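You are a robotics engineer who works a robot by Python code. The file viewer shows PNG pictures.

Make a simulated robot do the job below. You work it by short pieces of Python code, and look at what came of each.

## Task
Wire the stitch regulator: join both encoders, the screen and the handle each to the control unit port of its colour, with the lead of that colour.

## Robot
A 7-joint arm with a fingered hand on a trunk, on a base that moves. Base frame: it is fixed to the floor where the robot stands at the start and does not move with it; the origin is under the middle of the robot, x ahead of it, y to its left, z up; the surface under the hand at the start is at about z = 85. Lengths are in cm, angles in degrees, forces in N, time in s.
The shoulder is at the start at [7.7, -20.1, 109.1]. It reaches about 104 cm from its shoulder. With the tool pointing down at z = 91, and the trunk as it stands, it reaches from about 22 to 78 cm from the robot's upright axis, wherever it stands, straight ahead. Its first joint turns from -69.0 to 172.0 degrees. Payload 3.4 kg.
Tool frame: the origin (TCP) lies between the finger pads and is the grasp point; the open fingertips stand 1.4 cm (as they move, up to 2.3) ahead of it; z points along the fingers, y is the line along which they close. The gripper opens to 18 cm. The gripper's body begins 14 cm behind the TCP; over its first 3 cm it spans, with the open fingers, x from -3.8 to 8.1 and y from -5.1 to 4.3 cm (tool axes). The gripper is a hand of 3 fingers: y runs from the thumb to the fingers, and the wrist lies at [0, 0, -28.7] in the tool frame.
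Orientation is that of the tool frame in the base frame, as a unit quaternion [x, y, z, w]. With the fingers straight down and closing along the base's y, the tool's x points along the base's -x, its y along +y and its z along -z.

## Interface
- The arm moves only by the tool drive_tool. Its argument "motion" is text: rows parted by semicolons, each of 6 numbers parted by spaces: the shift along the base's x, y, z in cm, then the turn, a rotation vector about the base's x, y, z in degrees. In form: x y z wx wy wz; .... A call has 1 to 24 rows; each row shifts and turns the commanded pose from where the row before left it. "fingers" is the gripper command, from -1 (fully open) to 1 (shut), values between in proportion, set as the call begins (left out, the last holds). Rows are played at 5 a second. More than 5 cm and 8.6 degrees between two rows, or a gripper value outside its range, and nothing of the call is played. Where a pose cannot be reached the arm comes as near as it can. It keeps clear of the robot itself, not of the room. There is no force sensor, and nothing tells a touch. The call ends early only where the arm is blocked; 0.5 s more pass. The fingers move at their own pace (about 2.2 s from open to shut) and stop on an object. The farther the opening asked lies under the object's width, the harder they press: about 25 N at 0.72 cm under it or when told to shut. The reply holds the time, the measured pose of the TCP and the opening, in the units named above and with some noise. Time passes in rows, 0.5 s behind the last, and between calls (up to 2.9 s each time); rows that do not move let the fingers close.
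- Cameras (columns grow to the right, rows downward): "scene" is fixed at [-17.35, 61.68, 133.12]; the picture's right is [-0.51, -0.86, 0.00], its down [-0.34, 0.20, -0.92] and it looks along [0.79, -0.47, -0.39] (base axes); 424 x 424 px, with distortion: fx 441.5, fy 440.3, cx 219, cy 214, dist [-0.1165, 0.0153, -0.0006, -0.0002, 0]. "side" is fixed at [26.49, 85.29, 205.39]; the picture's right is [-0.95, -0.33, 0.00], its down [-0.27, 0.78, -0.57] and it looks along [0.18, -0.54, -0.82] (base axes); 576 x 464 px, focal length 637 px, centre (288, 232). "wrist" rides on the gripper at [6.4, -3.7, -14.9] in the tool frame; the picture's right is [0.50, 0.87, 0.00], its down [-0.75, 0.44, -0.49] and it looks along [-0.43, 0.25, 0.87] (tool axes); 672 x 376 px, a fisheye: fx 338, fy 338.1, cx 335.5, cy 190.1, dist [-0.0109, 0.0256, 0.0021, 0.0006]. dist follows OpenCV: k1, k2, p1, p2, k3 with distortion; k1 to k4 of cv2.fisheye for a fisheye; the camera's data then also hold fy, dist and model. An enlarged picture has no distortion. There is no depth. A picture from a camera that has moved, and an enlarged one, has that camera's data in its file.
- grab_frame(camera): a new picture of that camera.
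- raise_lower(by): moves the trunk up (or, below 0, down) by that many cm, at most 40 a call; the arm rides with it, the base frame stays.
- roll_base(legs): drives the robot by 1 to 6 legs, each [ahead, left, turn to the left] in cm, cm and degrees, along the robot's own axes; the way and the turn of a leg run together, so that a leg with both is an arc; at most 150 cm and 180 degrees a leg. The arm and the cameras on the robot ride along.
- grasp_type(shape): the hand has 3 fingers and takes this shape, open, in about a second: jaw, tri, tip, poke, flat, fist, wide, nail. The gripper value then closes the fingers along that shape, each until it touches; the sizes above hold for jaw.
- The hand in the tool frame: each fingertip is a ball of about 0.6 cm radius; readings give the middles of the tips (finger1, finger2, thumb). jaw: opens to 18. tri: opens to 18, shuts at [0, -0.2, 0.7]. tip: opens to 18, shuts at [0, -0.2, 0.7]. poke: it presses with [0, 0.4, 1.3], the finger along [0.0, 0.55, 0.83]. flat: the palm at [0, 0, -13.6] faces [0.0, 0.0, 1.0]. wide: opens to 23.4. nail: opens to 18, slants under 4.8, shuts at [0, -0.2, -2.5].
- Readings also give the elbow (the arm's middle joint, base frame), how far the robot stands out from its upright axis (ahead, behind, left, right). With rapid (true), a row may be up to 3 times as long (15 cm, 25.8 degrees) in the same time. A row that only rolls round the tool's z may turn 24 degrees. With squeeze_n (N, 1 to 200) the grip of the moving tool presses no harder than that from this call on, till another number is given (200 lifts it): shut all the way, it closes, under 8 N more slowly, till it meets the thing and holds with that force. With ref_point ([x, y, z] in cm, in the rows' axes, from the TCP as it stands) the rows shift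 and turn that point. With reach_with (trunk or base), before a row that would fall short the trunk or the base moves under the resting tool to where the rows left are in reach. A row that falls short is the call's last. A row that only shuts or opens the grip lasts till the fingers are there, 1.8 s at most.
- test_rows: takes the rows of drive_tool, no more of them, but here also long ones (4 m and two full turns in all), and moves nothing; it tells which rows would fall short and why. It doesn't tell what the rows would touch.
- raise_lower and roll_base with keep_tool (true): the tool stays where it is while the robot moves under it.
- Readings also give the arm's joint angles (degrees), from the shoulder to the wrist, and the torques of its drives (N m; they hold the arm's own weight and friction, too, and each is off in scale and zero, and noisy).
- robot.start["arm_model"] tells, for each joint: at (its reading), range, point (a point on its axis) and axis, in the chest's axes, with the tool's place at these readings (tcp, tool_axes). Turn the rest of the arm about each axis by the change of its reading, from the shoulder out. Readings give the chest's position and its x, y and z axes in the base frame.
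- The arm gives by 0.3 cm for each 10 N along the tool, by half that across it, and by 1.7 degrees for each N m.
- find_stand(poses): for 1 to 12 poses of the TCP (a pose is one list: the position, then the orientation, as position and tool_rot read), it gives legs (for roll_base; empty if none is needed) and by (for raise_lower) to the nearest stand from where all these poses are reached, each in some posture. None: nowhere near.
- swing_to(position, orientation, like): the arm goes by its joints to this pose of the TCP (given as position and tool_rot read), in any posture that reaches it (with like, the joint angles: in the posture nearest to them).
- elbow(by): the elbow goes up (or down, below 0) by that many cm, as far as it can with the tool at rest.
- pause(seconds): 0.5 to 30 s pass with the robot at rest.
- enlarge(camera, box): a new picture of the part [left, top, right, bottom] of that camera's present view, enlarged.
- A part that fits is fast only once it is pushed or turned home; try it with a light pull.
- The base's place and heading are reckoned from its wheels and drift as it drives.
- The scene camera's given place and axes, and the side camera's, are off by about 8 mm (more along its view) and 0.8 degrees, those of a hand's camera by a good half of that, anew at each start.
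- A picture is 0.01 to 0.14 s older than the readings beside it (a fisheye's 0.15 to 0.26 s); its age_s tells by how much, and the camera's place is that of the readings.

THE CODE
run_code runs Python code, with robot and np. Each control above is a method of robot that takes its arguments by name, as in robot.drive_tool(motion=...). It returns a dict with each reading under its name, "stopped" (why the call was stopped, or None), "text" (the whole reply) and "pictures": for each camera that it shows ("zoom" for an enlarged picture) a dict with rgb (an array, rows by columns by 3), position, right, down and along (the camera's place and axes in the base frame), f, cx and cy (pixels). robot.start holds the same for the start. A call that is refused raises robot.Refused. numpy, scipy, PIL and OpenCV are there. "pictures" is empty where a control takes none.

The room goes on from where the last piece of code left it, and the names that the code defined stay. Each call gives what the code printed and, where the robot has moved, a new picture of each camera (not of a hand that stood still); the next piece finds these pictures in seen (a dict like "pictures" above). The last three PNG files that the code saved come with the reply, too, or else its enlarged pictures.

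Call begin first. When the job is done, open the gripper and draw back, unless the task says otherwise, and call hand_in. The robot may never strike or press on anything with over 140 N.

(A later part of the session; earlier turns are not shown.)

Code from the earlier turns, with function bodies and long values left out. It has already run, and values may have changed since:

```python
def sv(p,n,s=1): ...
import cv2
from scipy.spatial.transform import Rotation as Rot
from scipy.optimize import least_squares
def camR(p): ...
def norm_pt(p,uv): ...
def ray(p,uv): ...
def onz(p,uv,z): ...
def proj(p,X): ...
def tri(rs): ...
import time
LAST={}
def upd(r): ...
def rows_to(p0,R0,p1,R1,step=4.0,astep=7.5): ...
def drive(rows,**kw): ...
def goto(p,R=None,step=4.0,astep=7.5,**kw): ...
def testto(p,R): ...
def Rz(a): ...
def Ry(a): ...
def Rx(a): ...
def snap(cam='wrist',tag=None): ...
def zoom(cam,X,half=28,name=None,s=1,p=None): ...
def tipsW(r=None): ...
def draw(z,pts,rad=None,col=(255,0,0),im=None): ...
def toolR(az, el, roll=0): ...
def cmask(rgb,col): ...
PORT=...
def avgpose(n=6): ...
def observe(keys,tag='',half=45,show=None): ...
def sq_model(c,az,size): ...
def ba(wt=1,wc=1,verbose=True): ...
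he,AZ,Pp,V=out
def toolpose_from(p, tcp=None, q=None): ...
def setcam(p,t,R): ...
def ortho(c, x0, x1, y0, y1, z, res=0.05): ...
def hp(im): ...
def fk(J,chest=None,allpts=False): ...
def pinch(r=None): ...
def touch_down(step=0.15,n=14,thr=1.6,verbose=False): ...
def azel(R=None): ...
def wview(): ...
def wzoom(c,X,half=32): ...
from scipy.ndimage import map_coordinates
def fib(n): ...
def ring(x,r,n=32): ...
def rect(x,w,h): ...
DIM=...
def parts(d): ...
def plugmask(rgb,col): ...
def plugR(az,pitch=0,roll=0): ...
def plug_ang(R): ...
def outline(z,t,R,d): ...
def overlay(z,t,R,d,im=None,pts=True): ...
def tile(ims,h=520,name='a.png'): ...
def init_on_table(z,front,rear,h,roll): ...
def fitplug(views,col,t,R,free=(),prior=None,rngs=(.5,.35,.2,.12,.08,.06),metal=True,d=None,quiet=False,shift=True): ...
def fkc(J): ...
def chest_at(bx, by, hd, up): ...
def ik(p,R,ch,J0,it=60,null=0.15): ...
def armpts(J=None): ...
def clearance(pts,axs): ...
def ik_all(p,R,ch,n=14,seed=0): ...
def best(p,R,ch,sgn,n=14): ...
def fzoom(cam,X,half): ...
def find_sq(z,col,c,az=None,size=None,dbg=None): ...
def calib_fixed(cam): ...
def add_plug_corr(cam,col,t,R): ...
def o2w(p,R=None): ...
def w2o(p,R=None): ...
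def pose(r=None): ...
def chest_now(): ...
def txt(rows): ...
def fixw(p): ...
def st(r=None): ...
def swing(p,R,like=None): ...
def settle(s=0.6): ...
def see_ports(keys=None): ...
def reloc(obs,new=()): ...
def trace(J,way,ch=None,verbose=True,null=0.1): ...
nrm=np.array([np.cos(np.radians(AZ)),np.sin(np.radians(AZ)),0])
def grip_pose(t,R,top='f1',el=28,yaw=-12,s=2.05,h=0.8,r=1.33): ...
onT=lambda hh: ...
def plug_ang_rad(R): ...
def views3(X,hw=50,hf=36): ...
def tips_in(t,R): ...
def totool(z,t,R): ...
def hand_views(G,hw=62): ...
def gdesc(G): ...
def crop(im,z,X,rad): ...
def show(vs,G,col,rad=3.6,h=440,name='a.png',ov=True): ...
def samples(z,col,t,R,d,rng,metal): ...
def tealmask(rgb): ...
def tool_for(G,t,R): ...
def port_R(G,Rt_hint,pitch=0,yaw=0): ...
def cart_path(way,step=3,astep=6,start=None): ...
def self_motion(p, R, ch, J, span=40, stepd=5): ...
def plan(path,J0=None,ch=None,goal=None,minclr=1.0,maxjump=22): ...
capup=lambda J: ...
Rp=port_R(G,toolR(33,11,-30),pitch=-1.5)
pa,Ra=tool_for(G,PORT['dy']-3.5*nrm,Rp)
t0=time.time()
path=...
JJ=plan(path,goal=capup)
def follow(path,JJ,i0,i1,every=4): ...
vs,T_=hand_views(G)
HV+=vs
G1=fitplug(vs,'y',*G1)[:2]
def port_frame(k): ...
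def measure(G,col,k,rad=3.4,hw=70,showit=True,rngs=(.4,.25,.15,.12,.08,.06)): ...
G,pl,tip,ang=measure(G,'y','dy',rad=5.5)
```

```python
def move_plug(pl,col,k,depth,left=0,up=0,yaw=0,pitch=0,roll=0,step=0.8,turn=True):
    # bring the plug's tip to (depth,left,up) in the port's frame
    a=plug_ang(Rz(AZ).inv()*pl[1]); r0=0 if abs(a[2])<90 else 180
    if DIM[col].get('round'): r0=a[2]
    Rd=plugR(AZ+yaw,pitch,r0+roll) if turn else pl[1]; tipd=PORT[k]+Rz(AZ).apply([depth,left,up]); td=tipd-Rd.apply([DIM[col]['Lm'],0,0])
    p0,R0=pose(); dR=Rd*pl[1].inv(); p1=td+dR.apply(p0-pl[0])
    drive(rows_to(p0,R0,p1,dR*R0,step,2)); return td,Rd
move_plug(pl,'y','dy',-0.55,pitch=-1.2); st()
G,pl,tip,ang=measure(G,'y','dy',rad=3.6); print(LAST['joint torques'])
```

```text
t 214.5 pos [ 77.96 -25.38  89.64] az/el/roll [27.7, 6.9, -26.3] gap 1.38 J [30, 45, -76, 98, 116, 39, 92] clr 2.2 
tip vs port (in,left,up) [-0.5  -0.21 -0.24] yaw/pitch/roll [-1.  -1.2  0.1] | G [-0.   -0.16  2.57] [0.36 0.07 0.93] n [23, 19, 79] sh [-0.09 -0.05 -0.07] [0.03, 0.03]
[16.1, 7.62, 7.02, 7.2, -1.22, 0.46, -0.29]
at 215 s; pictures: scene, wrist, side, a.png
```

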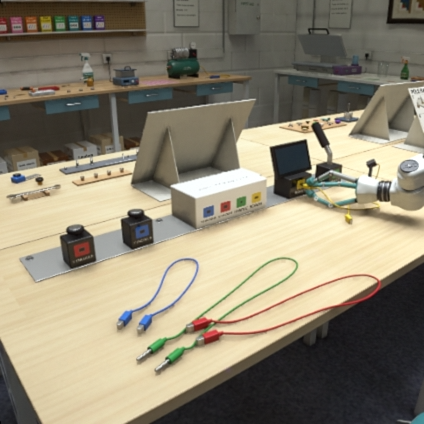

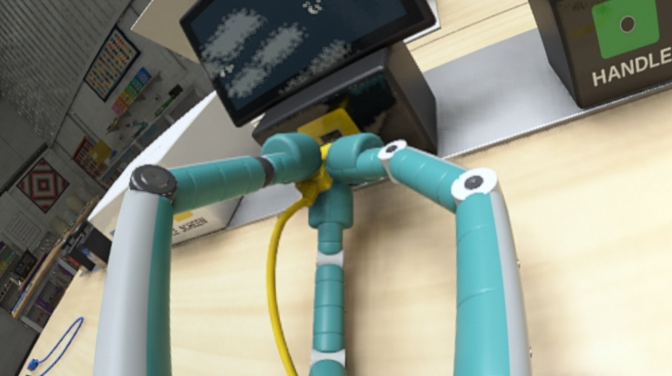

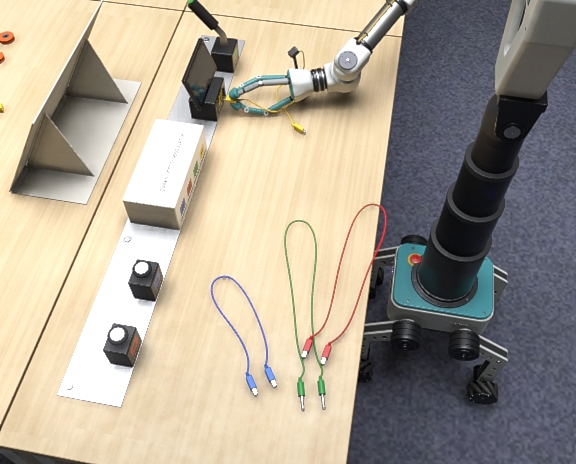

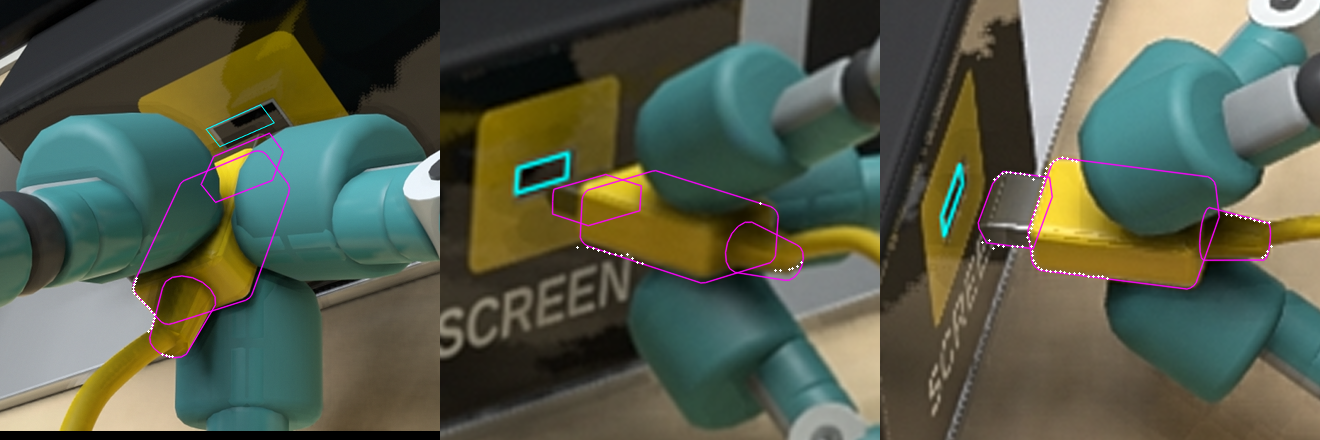

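```python
def reg_patch(z,k,plug=None,col=None,sig=0.08,rngs=(.35,.2,.1,.06)):
    # shift the camera so that the visible edges of the patch fit
    sz=(3.39,2.78) if k[0]=='c' else (3.42,2.82)
    rgb=cv2.GaussianBlur(z['rgb'],(3,3),0).astype(np.float32); Tm=cv2.dilate(tealmask2(z['rgb']),np.ones((7,7),np.uint8))
    if plug is not None:
        m=np.zeros_like(Tm)
        for u,v in outline(z,plug[0],plug[1],DIM[col]): cv2.fillConvexPoly(m,np.round(u[v]).astype(np.int32),1)
        r_=int(0.2*z['f']/((PORT[k]-z['position'])@z['along']))*2+1; Tm=Tm|cv2.dilate(m,np.ones((r_,r_),np.uint8))
    R_,G_,B_=rgb[...,0],rgb[...,1],rgb[...,2]; S_=R_+G_+B_+30
    F={'y':(R_+G_-2*B_)/S_,'r':(2*R_-G_-B_)/S_,'g':(2*G_-R_-B_)/S_,'b':(2*B_-R_-G_)/S_}[k[1]]
    Q=sq_model(PORT[k],AZ,sz); p0=np.array(z['position'],float); sh=np.zeros(3); H,W=F.shape
    for rng in rngs:
        z['position']=p0+sh; pxcm=z['f']/((PORT[k]-z['position'])@z['along']); N=max(3,int(rng*pxcm)); ss=np.arange(-N,N+1); D=[]
        cen=proj(z,PORT[k])[0]
        for i in range(4):
            a,b=Q[i],Q[(i+1)%4]; ua,ub=proj(z,[a,b]); e=(ub-ua)/np.linalg.norm(ub-ua); n=np.array([e[1],-e[0]]); n*=np.sign(n@(ua-cen))
            for s in np.linspace(.16,.84,24):
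                X=a+(b-a)*s; q=proj(z,X)[0]
                if not(N+2<q[0]<W-N-3 and N+2<q[1]<H-N-3): continue
                L=q+ss[:,None]*n; g=-np.diff(map_coordinates(F,[L[:,1],L[:,0]],order=1)); j=np.argmax(g)
                if j==0 or j==len(g)-1 or g[max(0,j-2):j+3].sum()<0.12: continue
                w=q+(ss[j]+.5+0.5*(g[j-1]-g[j+1])/(g[j-1]-2*g[j]+g[j+1]-1e-9))*n
                if Tm[int(w[1]),int(w[0])]: continue
                D.append(np.r_[X,w,n,i])
        if len(D)<6: z['position']=p0; return None
        D=np.array(D); f=rng/4
        def res(x):
            a=((proj(z,D[:,:3]-(x-sh))-D[:,3:5])*D[:,5:7]).sum(1)/pxcm
            return np.r_[np.sign(a)*f*np.sqrt(np.log1p((a/f)**2)),x/sig*0.02]
        s=least_squares(res,sh); sh=s.x
    z['position']=p0+sh; z['_P']=D[:,3:5]
    return sh,np.bincount(D[:,7].astype(int),minlength=4).tolist(),round(float(np.median(abs(s.fun))),3)
def tealmask2(rgb):
    h=cv2.cvtColor(cv2.GaussianBlur(rgb,(3,3),0),cv2.COLOR_RGB2HSV)
    return cv2.morphologyEx(((h[...,0]>=77)&(h[...,0]<=99)&(h[...,1]>45)&(h[...,2]>15)).astype(np.uint8),cv2.MORPH_OPEN,np.ones((3,3),np.uint8))
LOC={}
def lzoom(cam,X,half,k):
    z=fzoom(cam,X,half); z['position']=z['position']+LOC.get((cam,k),0); return z
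def measure(G,col,k,rad=3.6,hw=75,showit=True,rngs=(.25,.15,.12,.08,.06),gw=0.0,cams=('scene','side')):
    settle(); c=wview(); t,R=c['tool']; pl=(t+R.apply(G[0]),R*G[1]); X=pl[0]+pl[1].apply([-.6,0,0])
    zw=wzoom(c,(X+PORT[k])/2,hw); rg=reg_patch(zw,k,pl,col)
    if rg: t=t+rg[0]; pl=(t+R.apply(G[0]),R*G[1])
    vs=[zw]+[lzoom(cm,X,36 if cm=='scene' else 39,k) for cm in cams]
    vs[0]['ws']=0.6 if rg else 0.06
    for z in vs[1:]: z['ws']=0.25
    pr=lambda t1,R1,d:np.r_[(t1-pl[0])*gw*0.6,(R1*pl[1].inv()).as_rotvec()*gw*3]
    p2=fitplug(vs,col,*pl,rngs=rngs,quiet=True,prior=pr if gw else None)[:2]
    t2=t+vs[0]['position']-vs[0]['p0']; Gn=(R.inv().apply(p2[0]-t2),R.inv()*p2[1])
    Rp_=Rz(AZ).inv(); tipf=lambda p:Rp_.apply(p[0]+p[1].apply([DIM[col]['Lm'],0,0])-PORT[k]); tip=tipf(p2); a=plug_ang(Rp_*p2[1]); a[2]=(a[2]+90)%180-90
    print('tip (in,left,up)',tip,'by old G',tipf(pl),'y/p/r',a,'| G',Gn[0],Gn[1].apply([1,0,0]),'n',[len(z['_S']) for z in vs],'reg',rg,[round(float(np.linalg.norm(z['position']-z['p0'])),2) for z in vs])
    if showit:
        for z in vs:
            z['rgb']=z['rgb'].copy(); d=DIM[col]
            for q in z.get('_P',[]): cv2.circle(z['rgb'],(int(round(q[0])),int(round(q[1]))),1,(0,255,255),-1)
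            for q in proj(z,sq_model(PORT[k],AZ,(d['Wm'],d['Hm']))): cv2.circle(z['rgb'],tuple(np.round(q*16).astype(int).tolist()),14 if z is vs[0] else 8,(0,255,255),-1,cv2.LINE_AA,4)
        show(vs,(p2[0]+p2[1].apply([0.6,0,0]),p2[1]) if False else p2,col,rad=rad)
    return Gn,p2,tip,a
G=(np.array([0.09,-0.25,2.38]),G[1])
for cm in('scene','side'):
    z=fzoom(cm,PORT['dy'],38); print(cm,reg_patch(z,'dy',pl,'y',rngs=(.25,.15,.12)))
G3,pl,tip,ang=measure(G,'y','dy',gw=0.5)
```

```text
scene (array([-0.06, -0.05, -0.04]), [24, 1, 0, 24], 0.008)
side (array([-0.03,  0.01, -0.04]), [24, 0, 9, 24], 0.009)
tip (in,left,up) [-0.57 -0.02 -0.07] by old G [-0.65 -0.07 -0.02] y/p/r [-0.5 -0.8 -0.4] | G [ 0.06 -0.22  2.47] [0.35 0.06 0.93] n [40, 34, 88] reg (array([-0.13,  0.18,  0.01]), [24, 19, 0, 0], 0.003) [0.0, 0.04, 0.03]
at 216 s; pictures: scene, wrist, side, a.png
```

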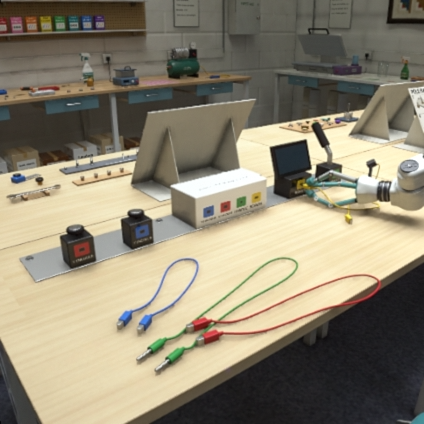

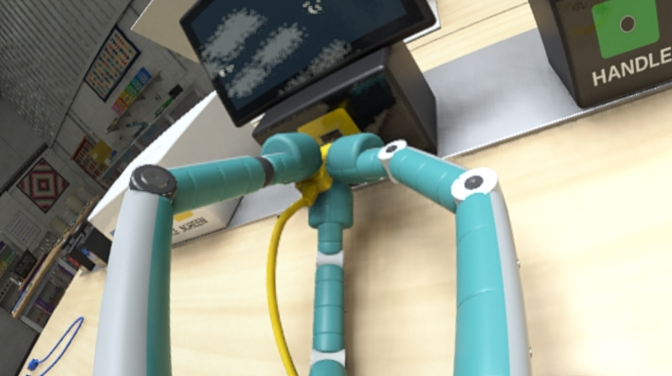

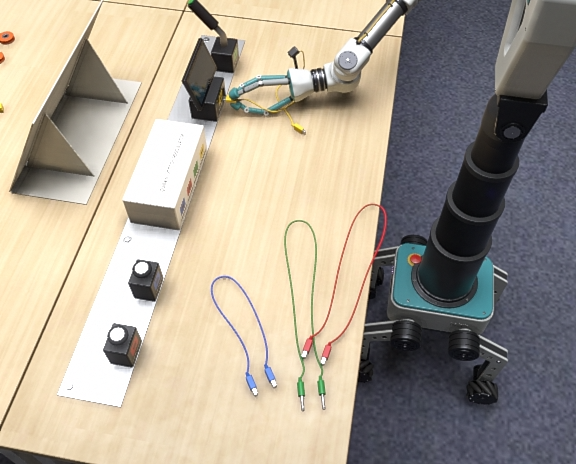

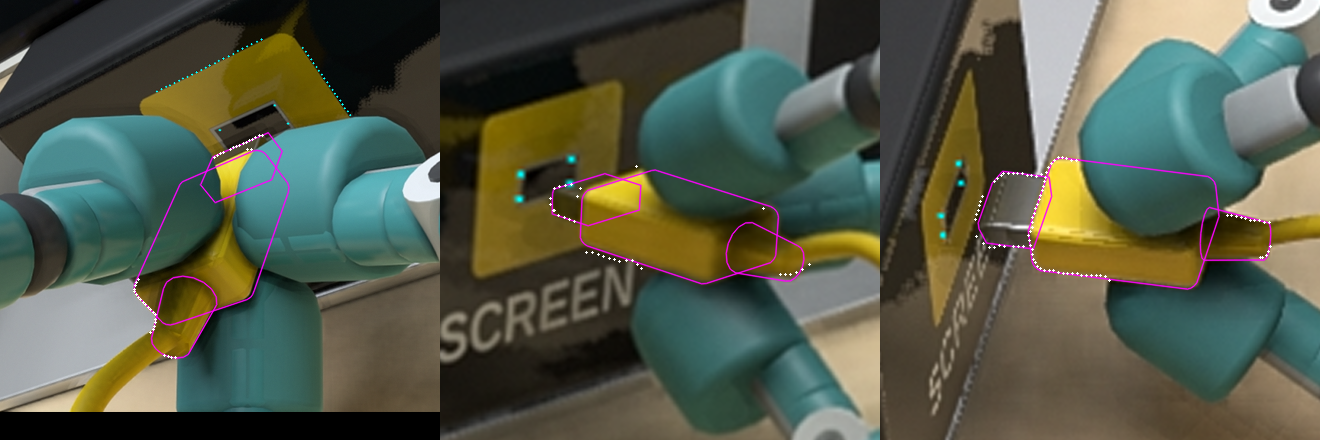

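```python
def force(tq0):
    p,Rw,pts,axs=armpts(); X=p+Rw@np.array([0,0,2.]); Jv=np.cross(axs,(X-pts)/100)
    w=np.array([1/.35,1/.45,1/.25,1/.25,1/.08,1/.08,1/.05]); F=np.linalg.lstsq(Jv*w[:,None],(np.array(LAST['joint torques'])-tq0)*w,rcond=None)[0]
    return Rz(AZ).inv().apply(F)
def pmove(d,**kw): return drive([np.r_[Rz(AZ).apply(d),0,0,0]],**kw)
def ppos(k): return Rz(AZ).inv().apply(pose()[0]-PORT[k])
def push(k,total,step=0.15,fmax=12,tq0=None,verbose=True):
    done=0; tq=[]
    while done<total-1e-6:
        pmove([step,0,0]); done+=step
        if tq0 is None: tq0=np.array(LAST['joint torques'])
        F=force(tq0)
        if verbose: print('%.2f'%done,ppos(k),'F',np.round(F,1),LAST['finger_gap'],LAST['stopped'] or '')
        if np.linalg.norm(F)>fmax or LAST['stopped']: break
    return done,tq0
G=G3
pmove([0.1,0.02,0.08])
done,tq0=push('dy',1.35); st()
G4,pl,tip,ang=measure(G,'y','dy',gw=0.5,rngs=(.4,.25,.15,.1,.06),cams=('side',))
```

```text
0.15 [-3.43 -0.99  0.16] F [0. 0. 0.] 1.38 
0.30 [-3.37 -0.96  0.15] F [-0.1 -0.   0.4] 1.38 
0.45 [-3.14 -1.06  0.15] F [ 0.7  0.3 -0.2] 1.38 
0.60 [-3.04 -0.93  0.22] F [ 0.2 -0.2  1.2] 1.38 
0.75 [-2.93 -0.97  0.09] F [2.7 1.  0.8] 1.35 
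0.90 [-2.9  -0.99  0.11] F [ 5.7  2.3 -0. ] 1.35 
1.05 [-2.87 -0.98  0.31] F [ 9.3  3.6 -0.8] 1.4 
1.20 [-2.82 -1.17  0.15] F [10.1  3.5 -0.6] 1.4 
1.35 [-2.75 -1.31  0.15] F [12.2  4.8 -0.9] 1.37 
t 221.6 pos [ 79.04 -25.58  89.67] az/el/roll [27.7, 7.2, -26.1] gap 1.37 J [31, 45, -76, 96, 116, 38, 92] clr 2.4 
tip (in,left,up) [ 0.18 -0.13 -0.14] by old G [ 0.42 -0.26  0.  ] y/p/r [ 2.9 -2.2 -0.7] | G [-0.15 -0.15  2.29] [0.29 0.05 0.95] n [31, 84] reg (array([-0.06,  0.11,  0.05]), [16, 10, 0, 0], 0.004) [0.01, 0.02]
at 222 s; pictures: scene, wrist, side, a.png
```

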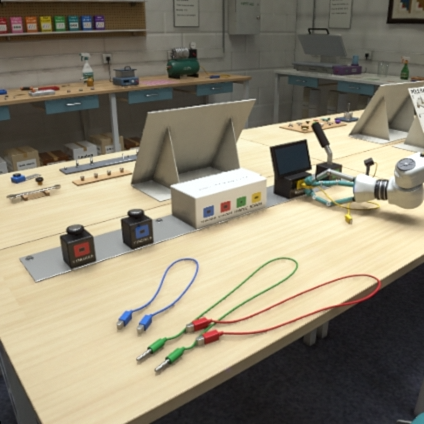

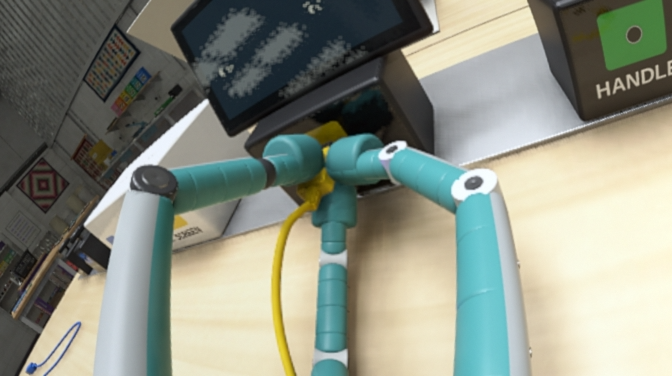

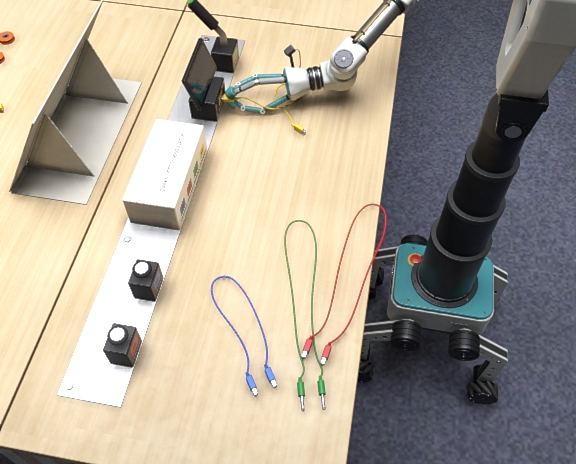

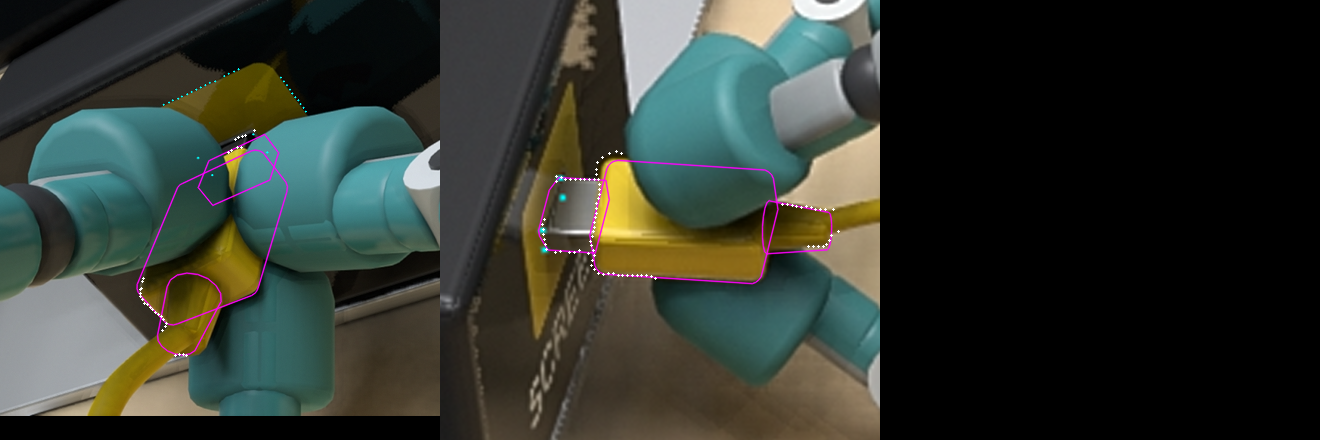

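```python
pmove([-0.45,0,0]); settle(); print(ppos('dy'),force(tq0))
def raw(X,rad=2.0,h=500,cams=('wrist','scene','side'),gain=True,name='a.png'):
    ims=[]
    for cm in cams:
        z=wzoom(wview(),X,int(max(32,rad*338/18))) if cm=='wrist' else fzoom(cm,X,30)
        u=proj(z,X)[0]; s=h/(2*rad*z['f']/((X-z['position'])@z['along'])); M=np.array([[s,0,h/2-s*u[0]],[0,s,h/2-s*u[1]]])
        im=cv2.warpAffine(z['rgb'],M,(h,h),flags=cv2.INTER_CUBIC)
        if gain: im=(255*(im/255.)**0.6).astype(np.uint8)
        ims.append(im)
    sv(np.concatenate(ims,1),name)
raw(PORT['dy']-0.7*nrm,2.2)
```

```text
[-2.79 -1.16  0.14] [3.29 1.55 0.96]
at 223 s; pictures: scene, wrist, side, a.png
```

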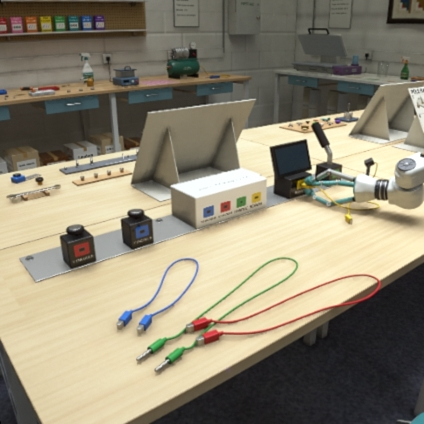

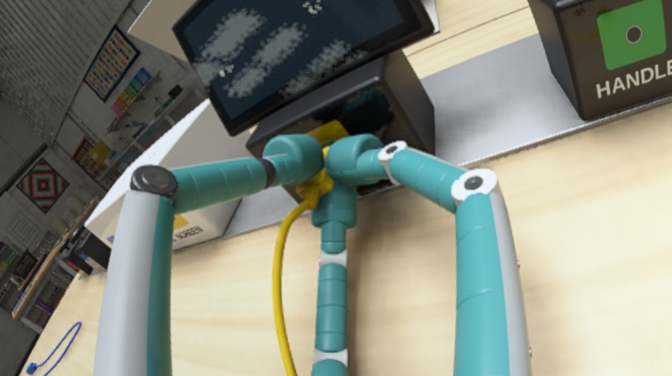

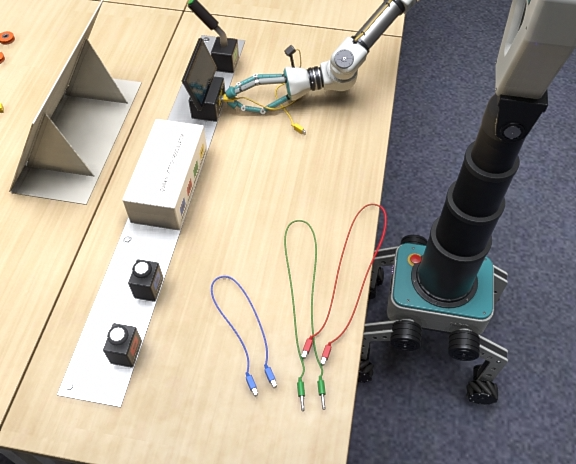

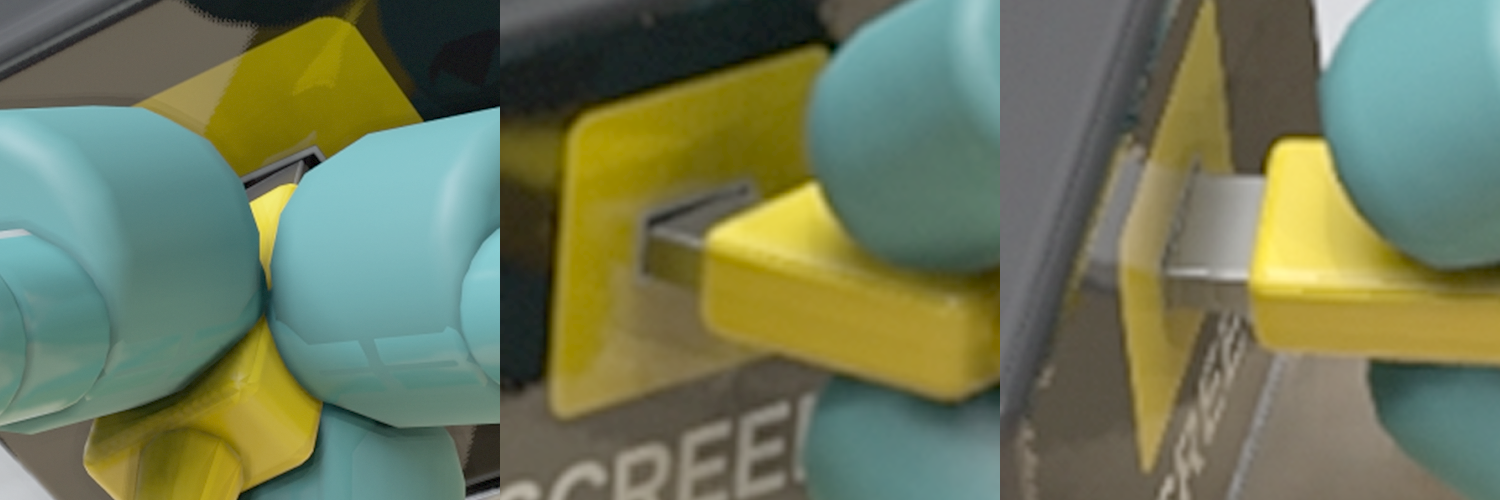

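```python
def rep(tag,k='dy'): print(tag,ppos(k),'F',np.round(force(tq0),1),LAST['finger_gap'])
pmove([0.12,0,0]); rep('pre')
for d in ([0,0,.1],[0,0,.1],[0,0,.1],[0,0,-.15],[0,.15,0],[0,.15,0],[0,.15,0],[0,-.25,0]):
    pmove(d); rep(str(d))
G4,pl,tip,ang=measure(G4,'y','dy',gw=0.3,rngs=(.3,.2,.15,.1,.06),rad=2.8)
```

```text
pre [-2.78 -1.16  0.14] F [ 5.9  2.6 -0.1] 1.37
[0, 0, 0.1] [-2.81 -1.14  0.22] F [4.9 2.4 1.3] 1.37
[0, 0, 0.1] [-2.81 -1.13  0.25] F [6.2 3.4 1.6] 1.37
[0, 0, 0.1] [-2.78 -1.22  0.39] F [5.3 2.8 2. ] 1.35
[0, 0, -0.15] [-2.77 -1.22  0.36] F [5.3 3.1 1.8] 1.38
[0, 0.15, 0] [-2.77 -1.21  0.34] F [5.  3.1 1.6] 1.38
[0, 0.15, 0] [-2.9  -1.01  0.34] F [6.  4.5 0.9] 1.38
[0, 0.15, 0] [-2.84 -0.96  0.18] F [6.  6.1 2. ] 1.38
[0, -0.25, 0] [-2.83 -0.98  0.16] F [6.3 4.9 0.8] 1.38
tip (in,left,up) [0.27 0.03 0.04] by old G [ 0.2   0.09 -0.07] y/p/r [ 0.9 -0.9 -2.2] | G [-0.06 -0.21  2.33] [0.33 0.05 0.94] n [31, 32, 79] reg (array([-0.02,  0.07,  0.07]), [18, 10, 0, 0], 0.004) [0.0, 0.03, 0.02]
at 228 s; pictures: scene, wrist, side, a.png
```

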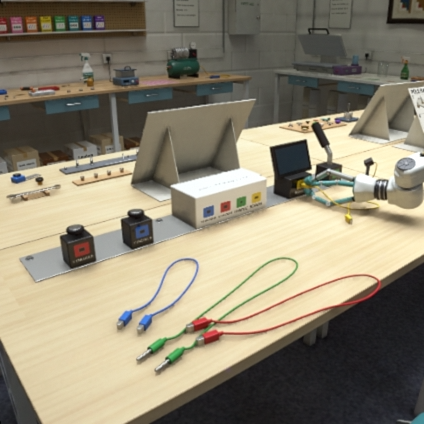

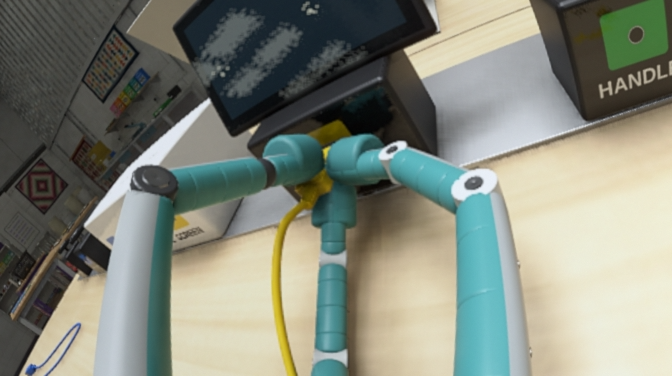

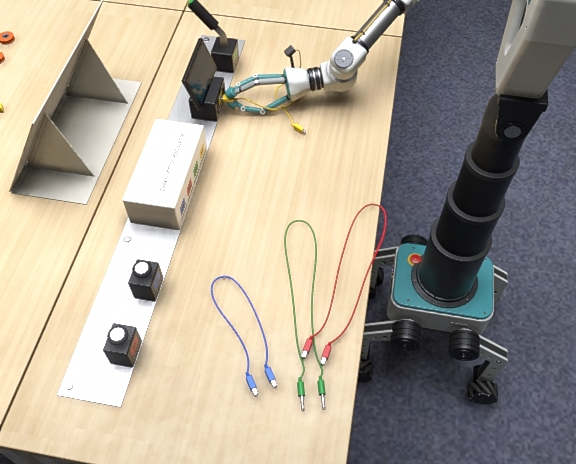

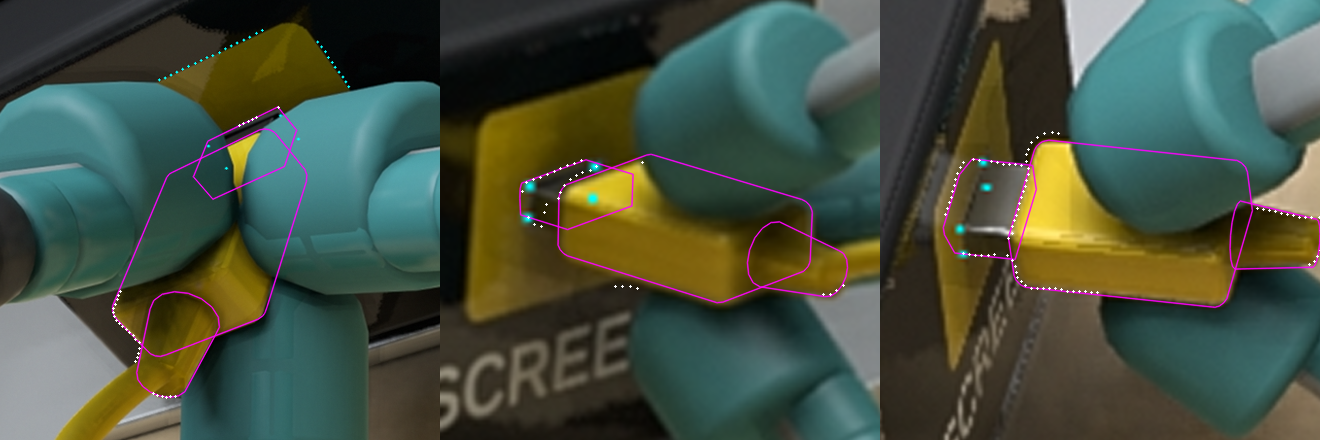

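```python
for d in ([0,-.15,-.05],[0,-.15,0],[0,-.15,0],[0,-.15,0],[0.15,0,0],[0.15,-.1,0],[0.15,-.05,0]):
    pmove(d); rep(str(d))
G4,pl,tip,ang=measure(G4,'y','dy',gw=0.3,rngs=(.4,.3,.2,.15,.1,.06),rad=2.8)
```

```text
[0, -0.15, -0.05] [-2.94 -0.92  0.25] F [4.2 3.4 0.9] 1.38
[0, -0.15, 0] [-2.84 -1.02  0.18] F [4.8 1.9 0.6] 1.38
[0, -0.15, 0] [-2.84 -1.06  0.17] F [2.7 0.3 1.4] 1.36
[0, -0.15, 0] [-2.68 -1.27  0.24] F [ 2.8 -0.4  2. ] 1.35
[0.15, 0, 0] [-2.63 -1.33  0.23] F [6.8 0.6 0.2] 1.36
[0.15, -0.1, 0] [-2.62 -1.44  0.27] F [7.5 0.3 0.4] 1.36
[0.15, -0.05, 0] [-2.61 -1.52  0.17] F [ 9.2  1.  -0.2] 1.36
tip (in,left,up) [ 0.38 -0.14 -0.09] by old G [ 0.53 -0.52  0.08] y/p/r [ 9.1 -3.4 -4. ] | G [-0.38 -0.22  2.3 ] [0.2  0.03 0.98] n [26, 30, 83] reg (array([-0.  ,  0.05,  0.08]), [9, 5, 0, 0], 0.005) [0.01, 0.01, 0.01]
at 232 s; pictures: scene, wrist, side, a.png
```

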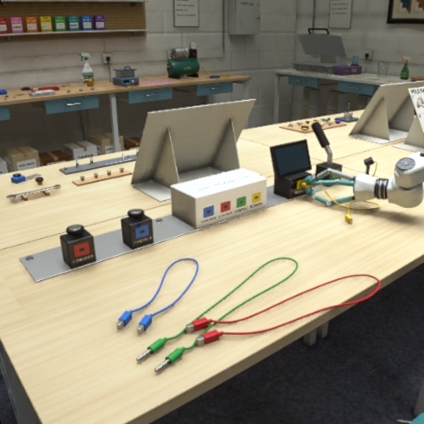

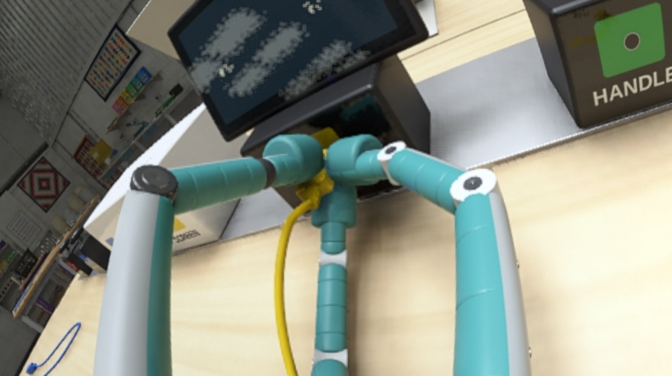

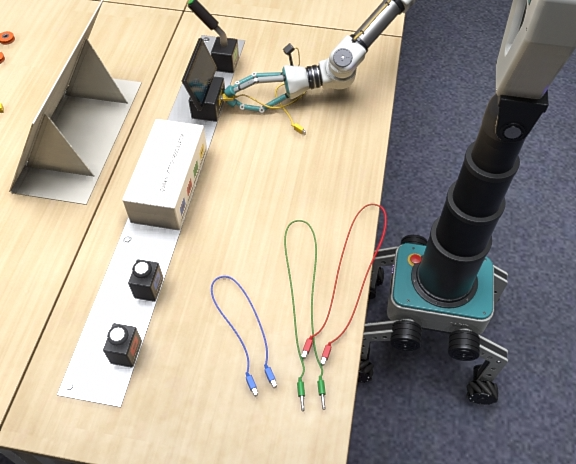

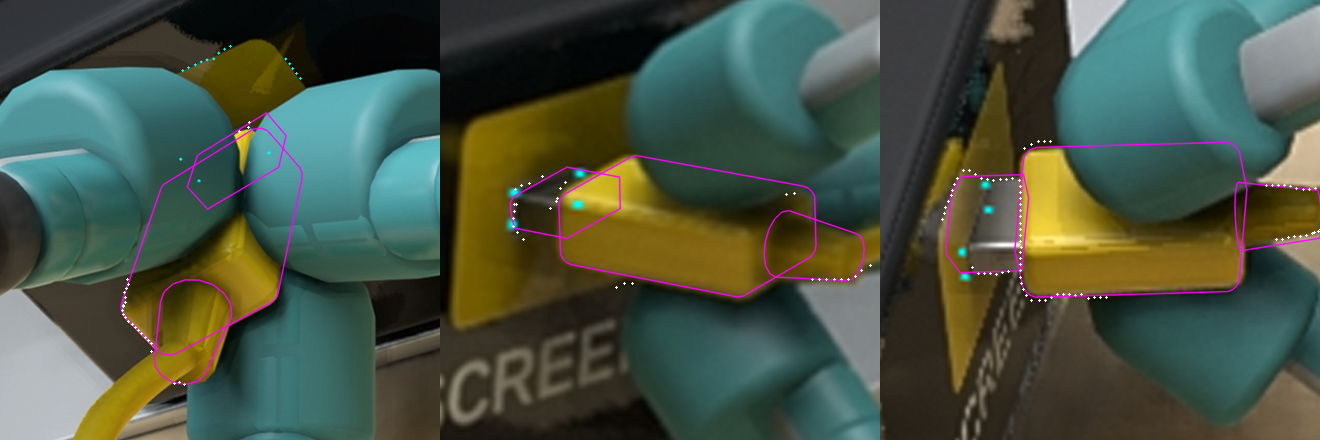

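```python
def strip(k,rad=2.2,h=300,cam='side'):
    X=PORT[k]-1.2*nrm; z=fzoom(cam,X,30); u=proj(z,X)[0]; s=h/(2*rad*z['f']/((X-z['position'])@z['along'])); M=np.array([[s,0,h/2-s*u[0]],[0,s,h/2-s*u[1]]])
    return (255*(cv2.warpAffine(z['rgb'],M,(h,h),flags=cv2.INTER_CUBIC)/255.)**0.7).astype(np.uint8)
ims=[]
pmove([-0.3,0.25,0]); rep('back'); pmove([-0.1,0.3,0],squeeze_n=30); rep('left'); ims.append(strip('dy'))
for i in range(8):
    pmove([0.22,0.03,0]); rep(i); 
    if i%2: ims.append(strip('dy'))
    if force(tq0)[0]>22: break
ims.append(strip('dy')); tile(ims,300); print(LAST['fingertips'])
```

```text
back [-2.58 -1.28  0.25] F [2.4 0.7 1.6] 1.35
left [-2.59 -1.29  0.16] F [1.5 2.9 1.8] 1.36
0 [-2.59 -1.26  0.14] F [5.4 4.4 0.2] 1.38
1 [-2.62 -1.31  0.13] F [ 9.9  5.8 -0.4] 1.41
2 [-2.55 -1.28  0.13] F [13.   6.7 -0.7] 1.43
3 [-2.36 -1.32  0.11] F [15.2  7.3 -0.5] 1.44
4 [-2.02 -1.18  0.14] F [14.1  6.9 -0.6] 1.47
5 [-2.   -1.16  0.14] F [17.4  7.4 -1.7] 1.47
6 [-1.96 -1.15  0.14] F [22.3  8.5 -2.5] 1.5
[[0.22, 0.37, 0.39], [-0.49, 0.85, 0.44], [-0.08, -0.68, 0.44]]
at 236 s; pictures: scene, wrist, side, a.png
```

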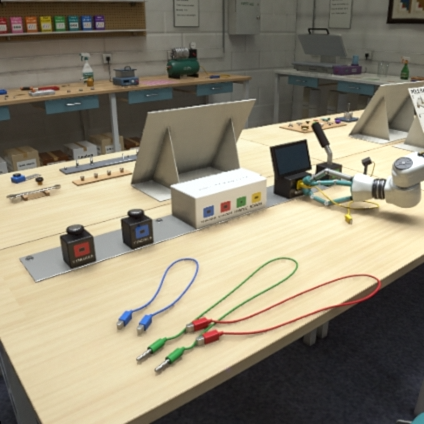

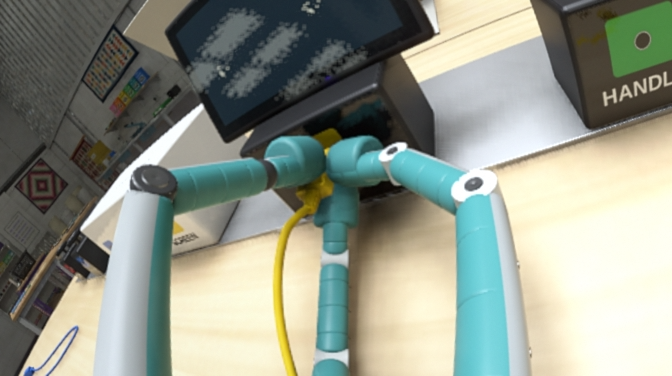

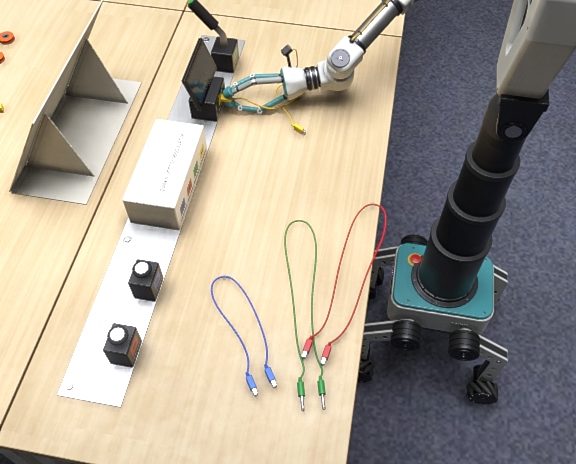

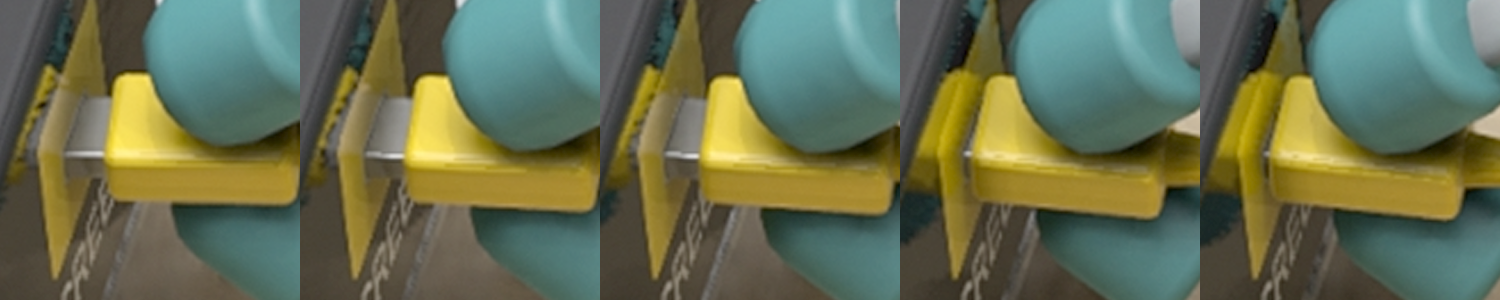

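```python
ims=[strip('dy',1.5,360)]
for i in range(2):
    pmove([0.2,0,0.03]); rep(i)
ims.append(strip('dy',1.5,360))
for i in range(9):
    pmove([-0.22,-0.02,0]); rep(-i)
    if force(tq0)[0]<-3.5: break
ims.append(strip('dy',1.5,360)); ims.append(strip('dy',2,360,'scene')); tile(ims,360)
```

```text
0 [-2.08 -1.07  0.15] F [22.4  8.2 -1.7] 1.51
1 [-1.84 -1.1   0.17] F [26.6  9.5 -2.1] 1.5
0 [-1.81 -1.09  0.16] F [20.8  7.8 -0.5] 1.51
-1 [-1.82 -1.08  0.17] F [19.5  7.2 -1.5] 1.5
-2 [-1.84 -1.07  0.2 ] F [14.1  6.1  1.1] 1.49
-3 [-1.86 -1.08  0.2 ] F [9.6 4.6 1.4] 1.49
-4 [-1.89 -1.06  0.21] F [6.6 4.1 2.3] 1.46
-5 [-1.97 -1.19  0.17] F [2.2 2.5 3.2] 1.44
-6 [-2.01 -1.2   0.19] F [-2.5  1.8  3.9] 1.43
-7 [-2.07 -0.98  0.18] F [-5.1  1.4  4.6] 1.42
at 240 s; pictures: scene, wrist, side, a.png
```

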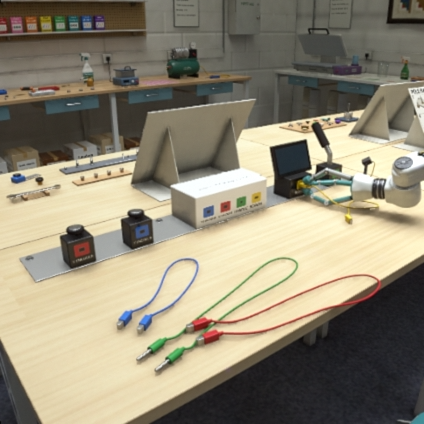

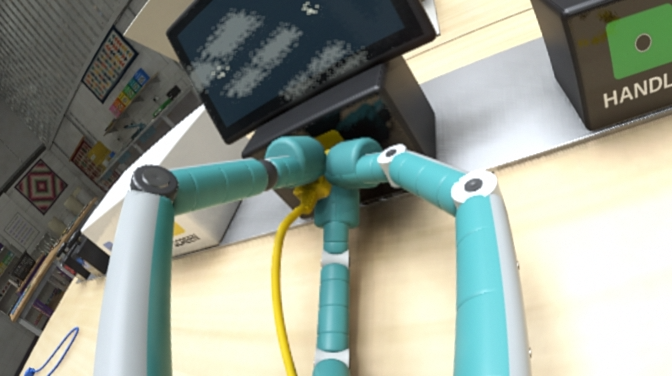

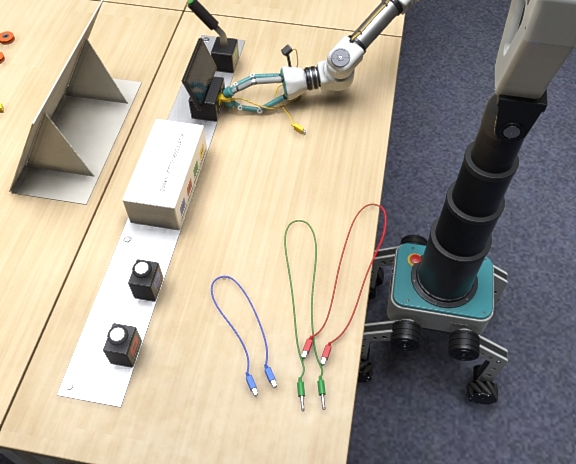

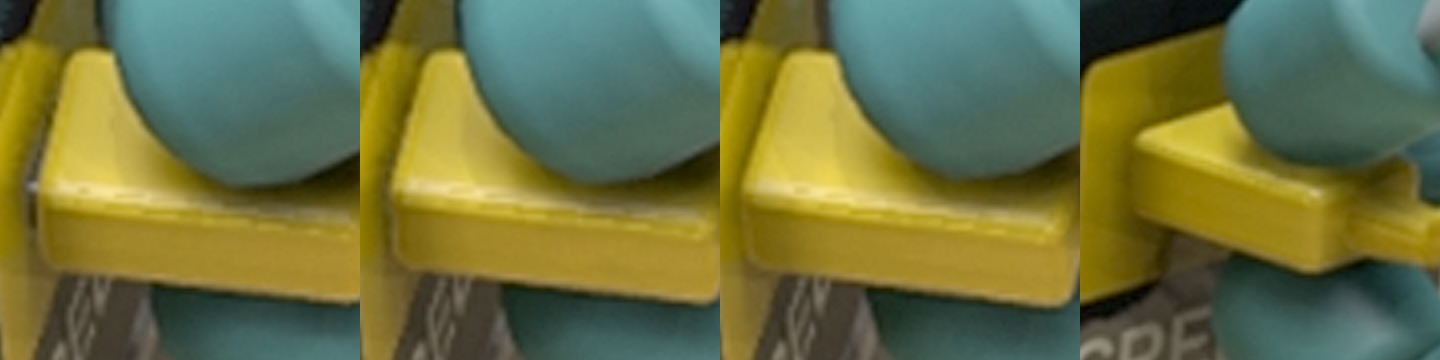

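```python
ims=[strip('dy',1.5,360)]
for i in range(9):
    pmove([0.25,-0.06,-0.02]); 
    if force(tq0)[0]>22: break
rep(i); settle(1.5); ims.append(strip('dy',1.5,360))
for i in range(9):
    pmove([-0.25,0,0])
    if force(tq0)[0]<2: break
rep(i); ims.append(strip('dy',1.5,360)); tile(ims,360); st()
```

```text
6 [-1.77 -1.27  0.18] F [23.7  4.  -3.3] 1.52
4 [-1.96 -1.29  0.17] F [ 1.6 -0.2  1.3] 1.44
t 247.0 pos [ 79.82 -25.45  89.7 ] az/el/roll [27.6, 7.1, -26.4] gap 1.44 J [31, 44, -75, 95, 116, 37, 92] clr 2.3
at 247 s; pictures: scene, wrist, side, a.png
```

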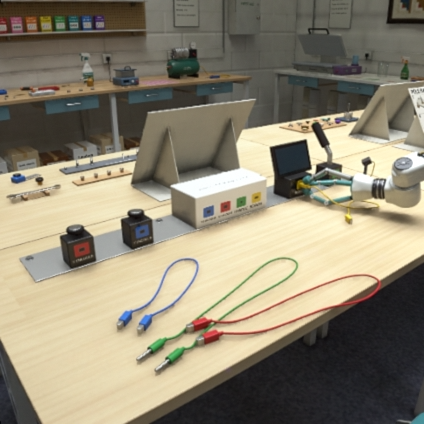

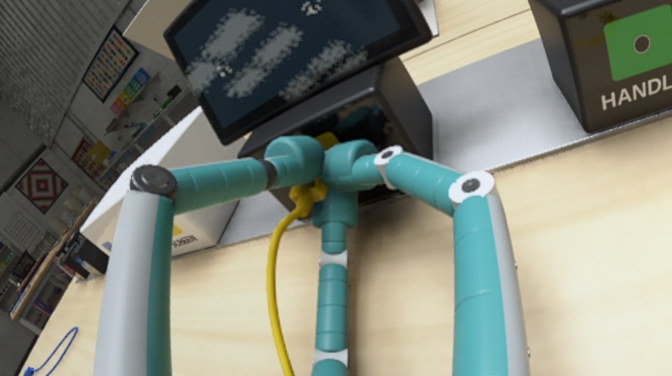

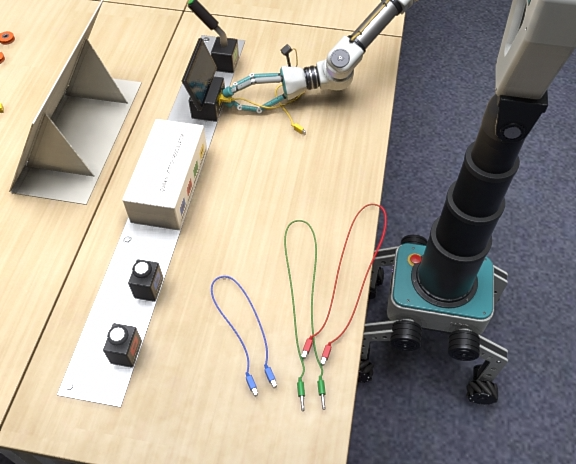

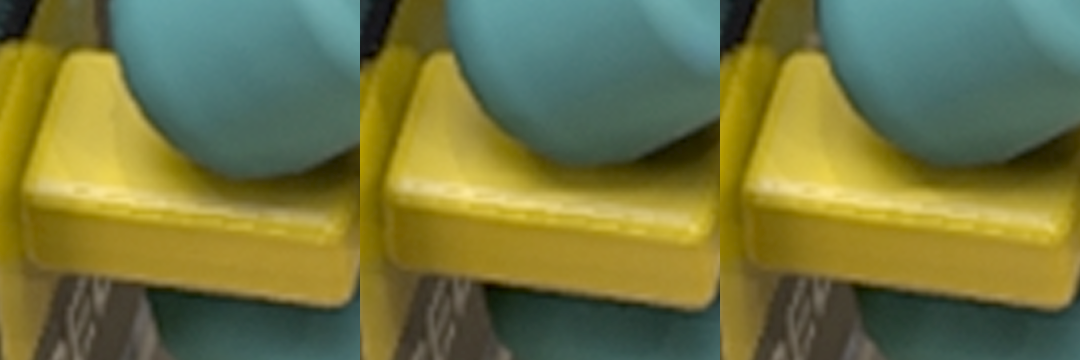

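```python
drive([np.zeros(6),[0,0,.1,0,0,0],[0,0,.15,0,0,0]],fingers=0.72); rep('open'); print(LAST['fingertips'])
for i in range(3): pmove([-0.9,0.0,0.08]); rep(i)
for i in range(2): pmove([-1.2,-0.5,0.6]); rep(i)
st(); raw(PORT['dy']-4*nrm,7,gain=False)
```

```text
open [-1.92 -1.36  0.44] F [ 0.9 -1.   2.1] 2.53
[[1.57, 1.06, 0.66], [-1.65, 0.99, 0.74], [0.07, -1.86, 0.69]]
0 [-2.54 -1.39  0.53] F [-2.1 -0.6  1. ] 2.46
1 [-3.56 -1.36  0.5 ] F [-2.8 -0.9  1.3] 2.47
2 [-4.43 -1.43  0.7 ] F [-3.4 -1.2  1.4] 2.45
0 [-5.61 -2.03  1.26] F [-4.2 -1.1  1.5] 2.45
1 [-6.82 -2.48  1.94] F [-6.1 -2.1  2.4] 2.45
t 252.1 pos [ 75.18 -27.31  91.46] az/el/roll [27.6, 7.0, -26.5] gap 2.45 J [27, 50, -74, 105, 117, 41, 88] clr 4.2
at 252 s; pictures: scene, wrist, side, a.png
```

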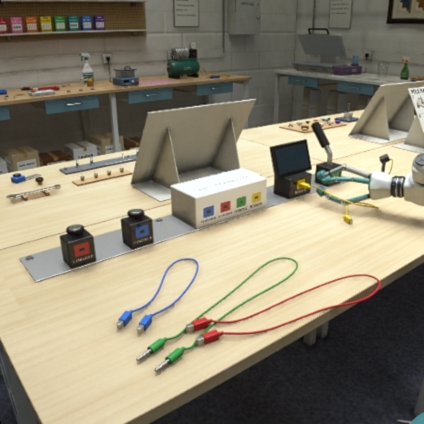

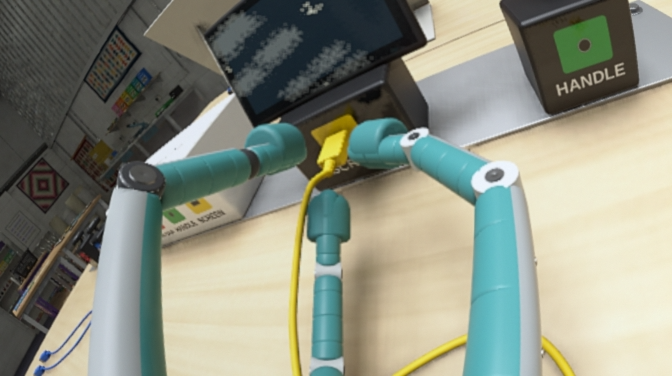

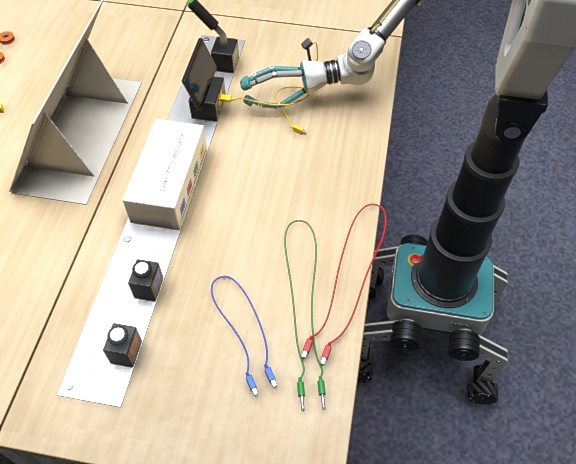

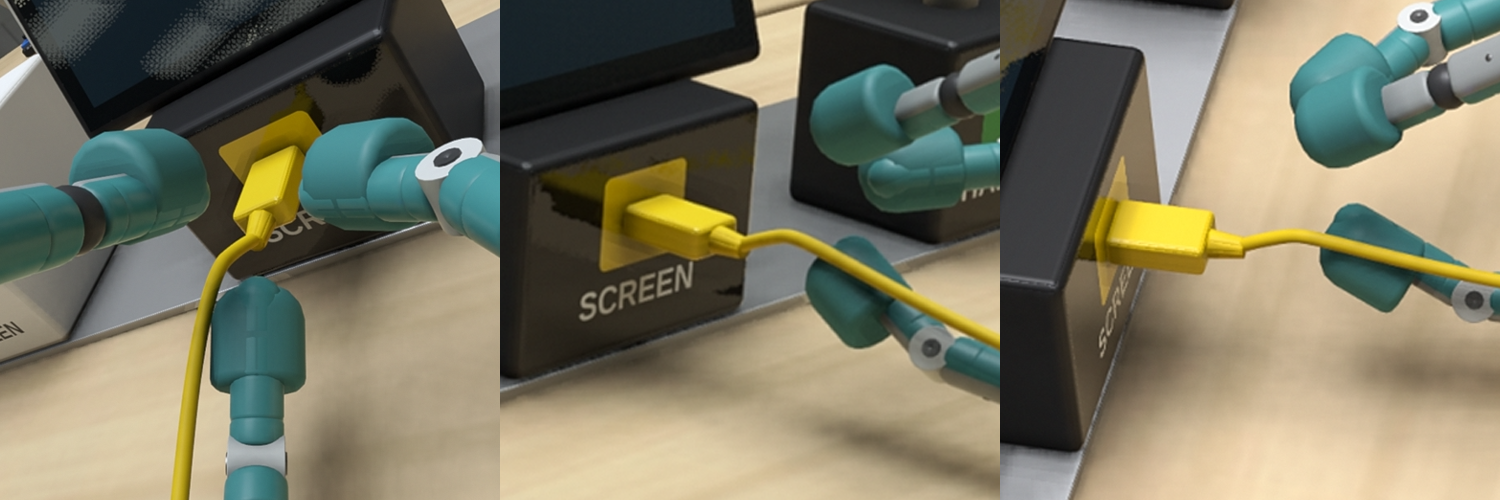

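```python
drive([np.r_[Rz(AZ).apply([-1,-1.5,0.5]),0,0,0]]*2+[np.r_[Rz(AZ).apply([-0.5,-0.5,2.5]),0,0,0]]*4); st()
zs=[fzoom('scene',[66,-30,87],70),fzoom('side',[66,-30,87],75)]; tile([z['rgb'] for z in zs],560)
```

```text
t 253.8 pos [ 71.77 -32.81 102.36] az/el/roll [27.6, 7.1, -26.6] gap 2.45 J [29, 68, -72, 125, 129, 41, 83] clr 15.4
at 254 s; pictures: scene, wrist, side, a.png
```

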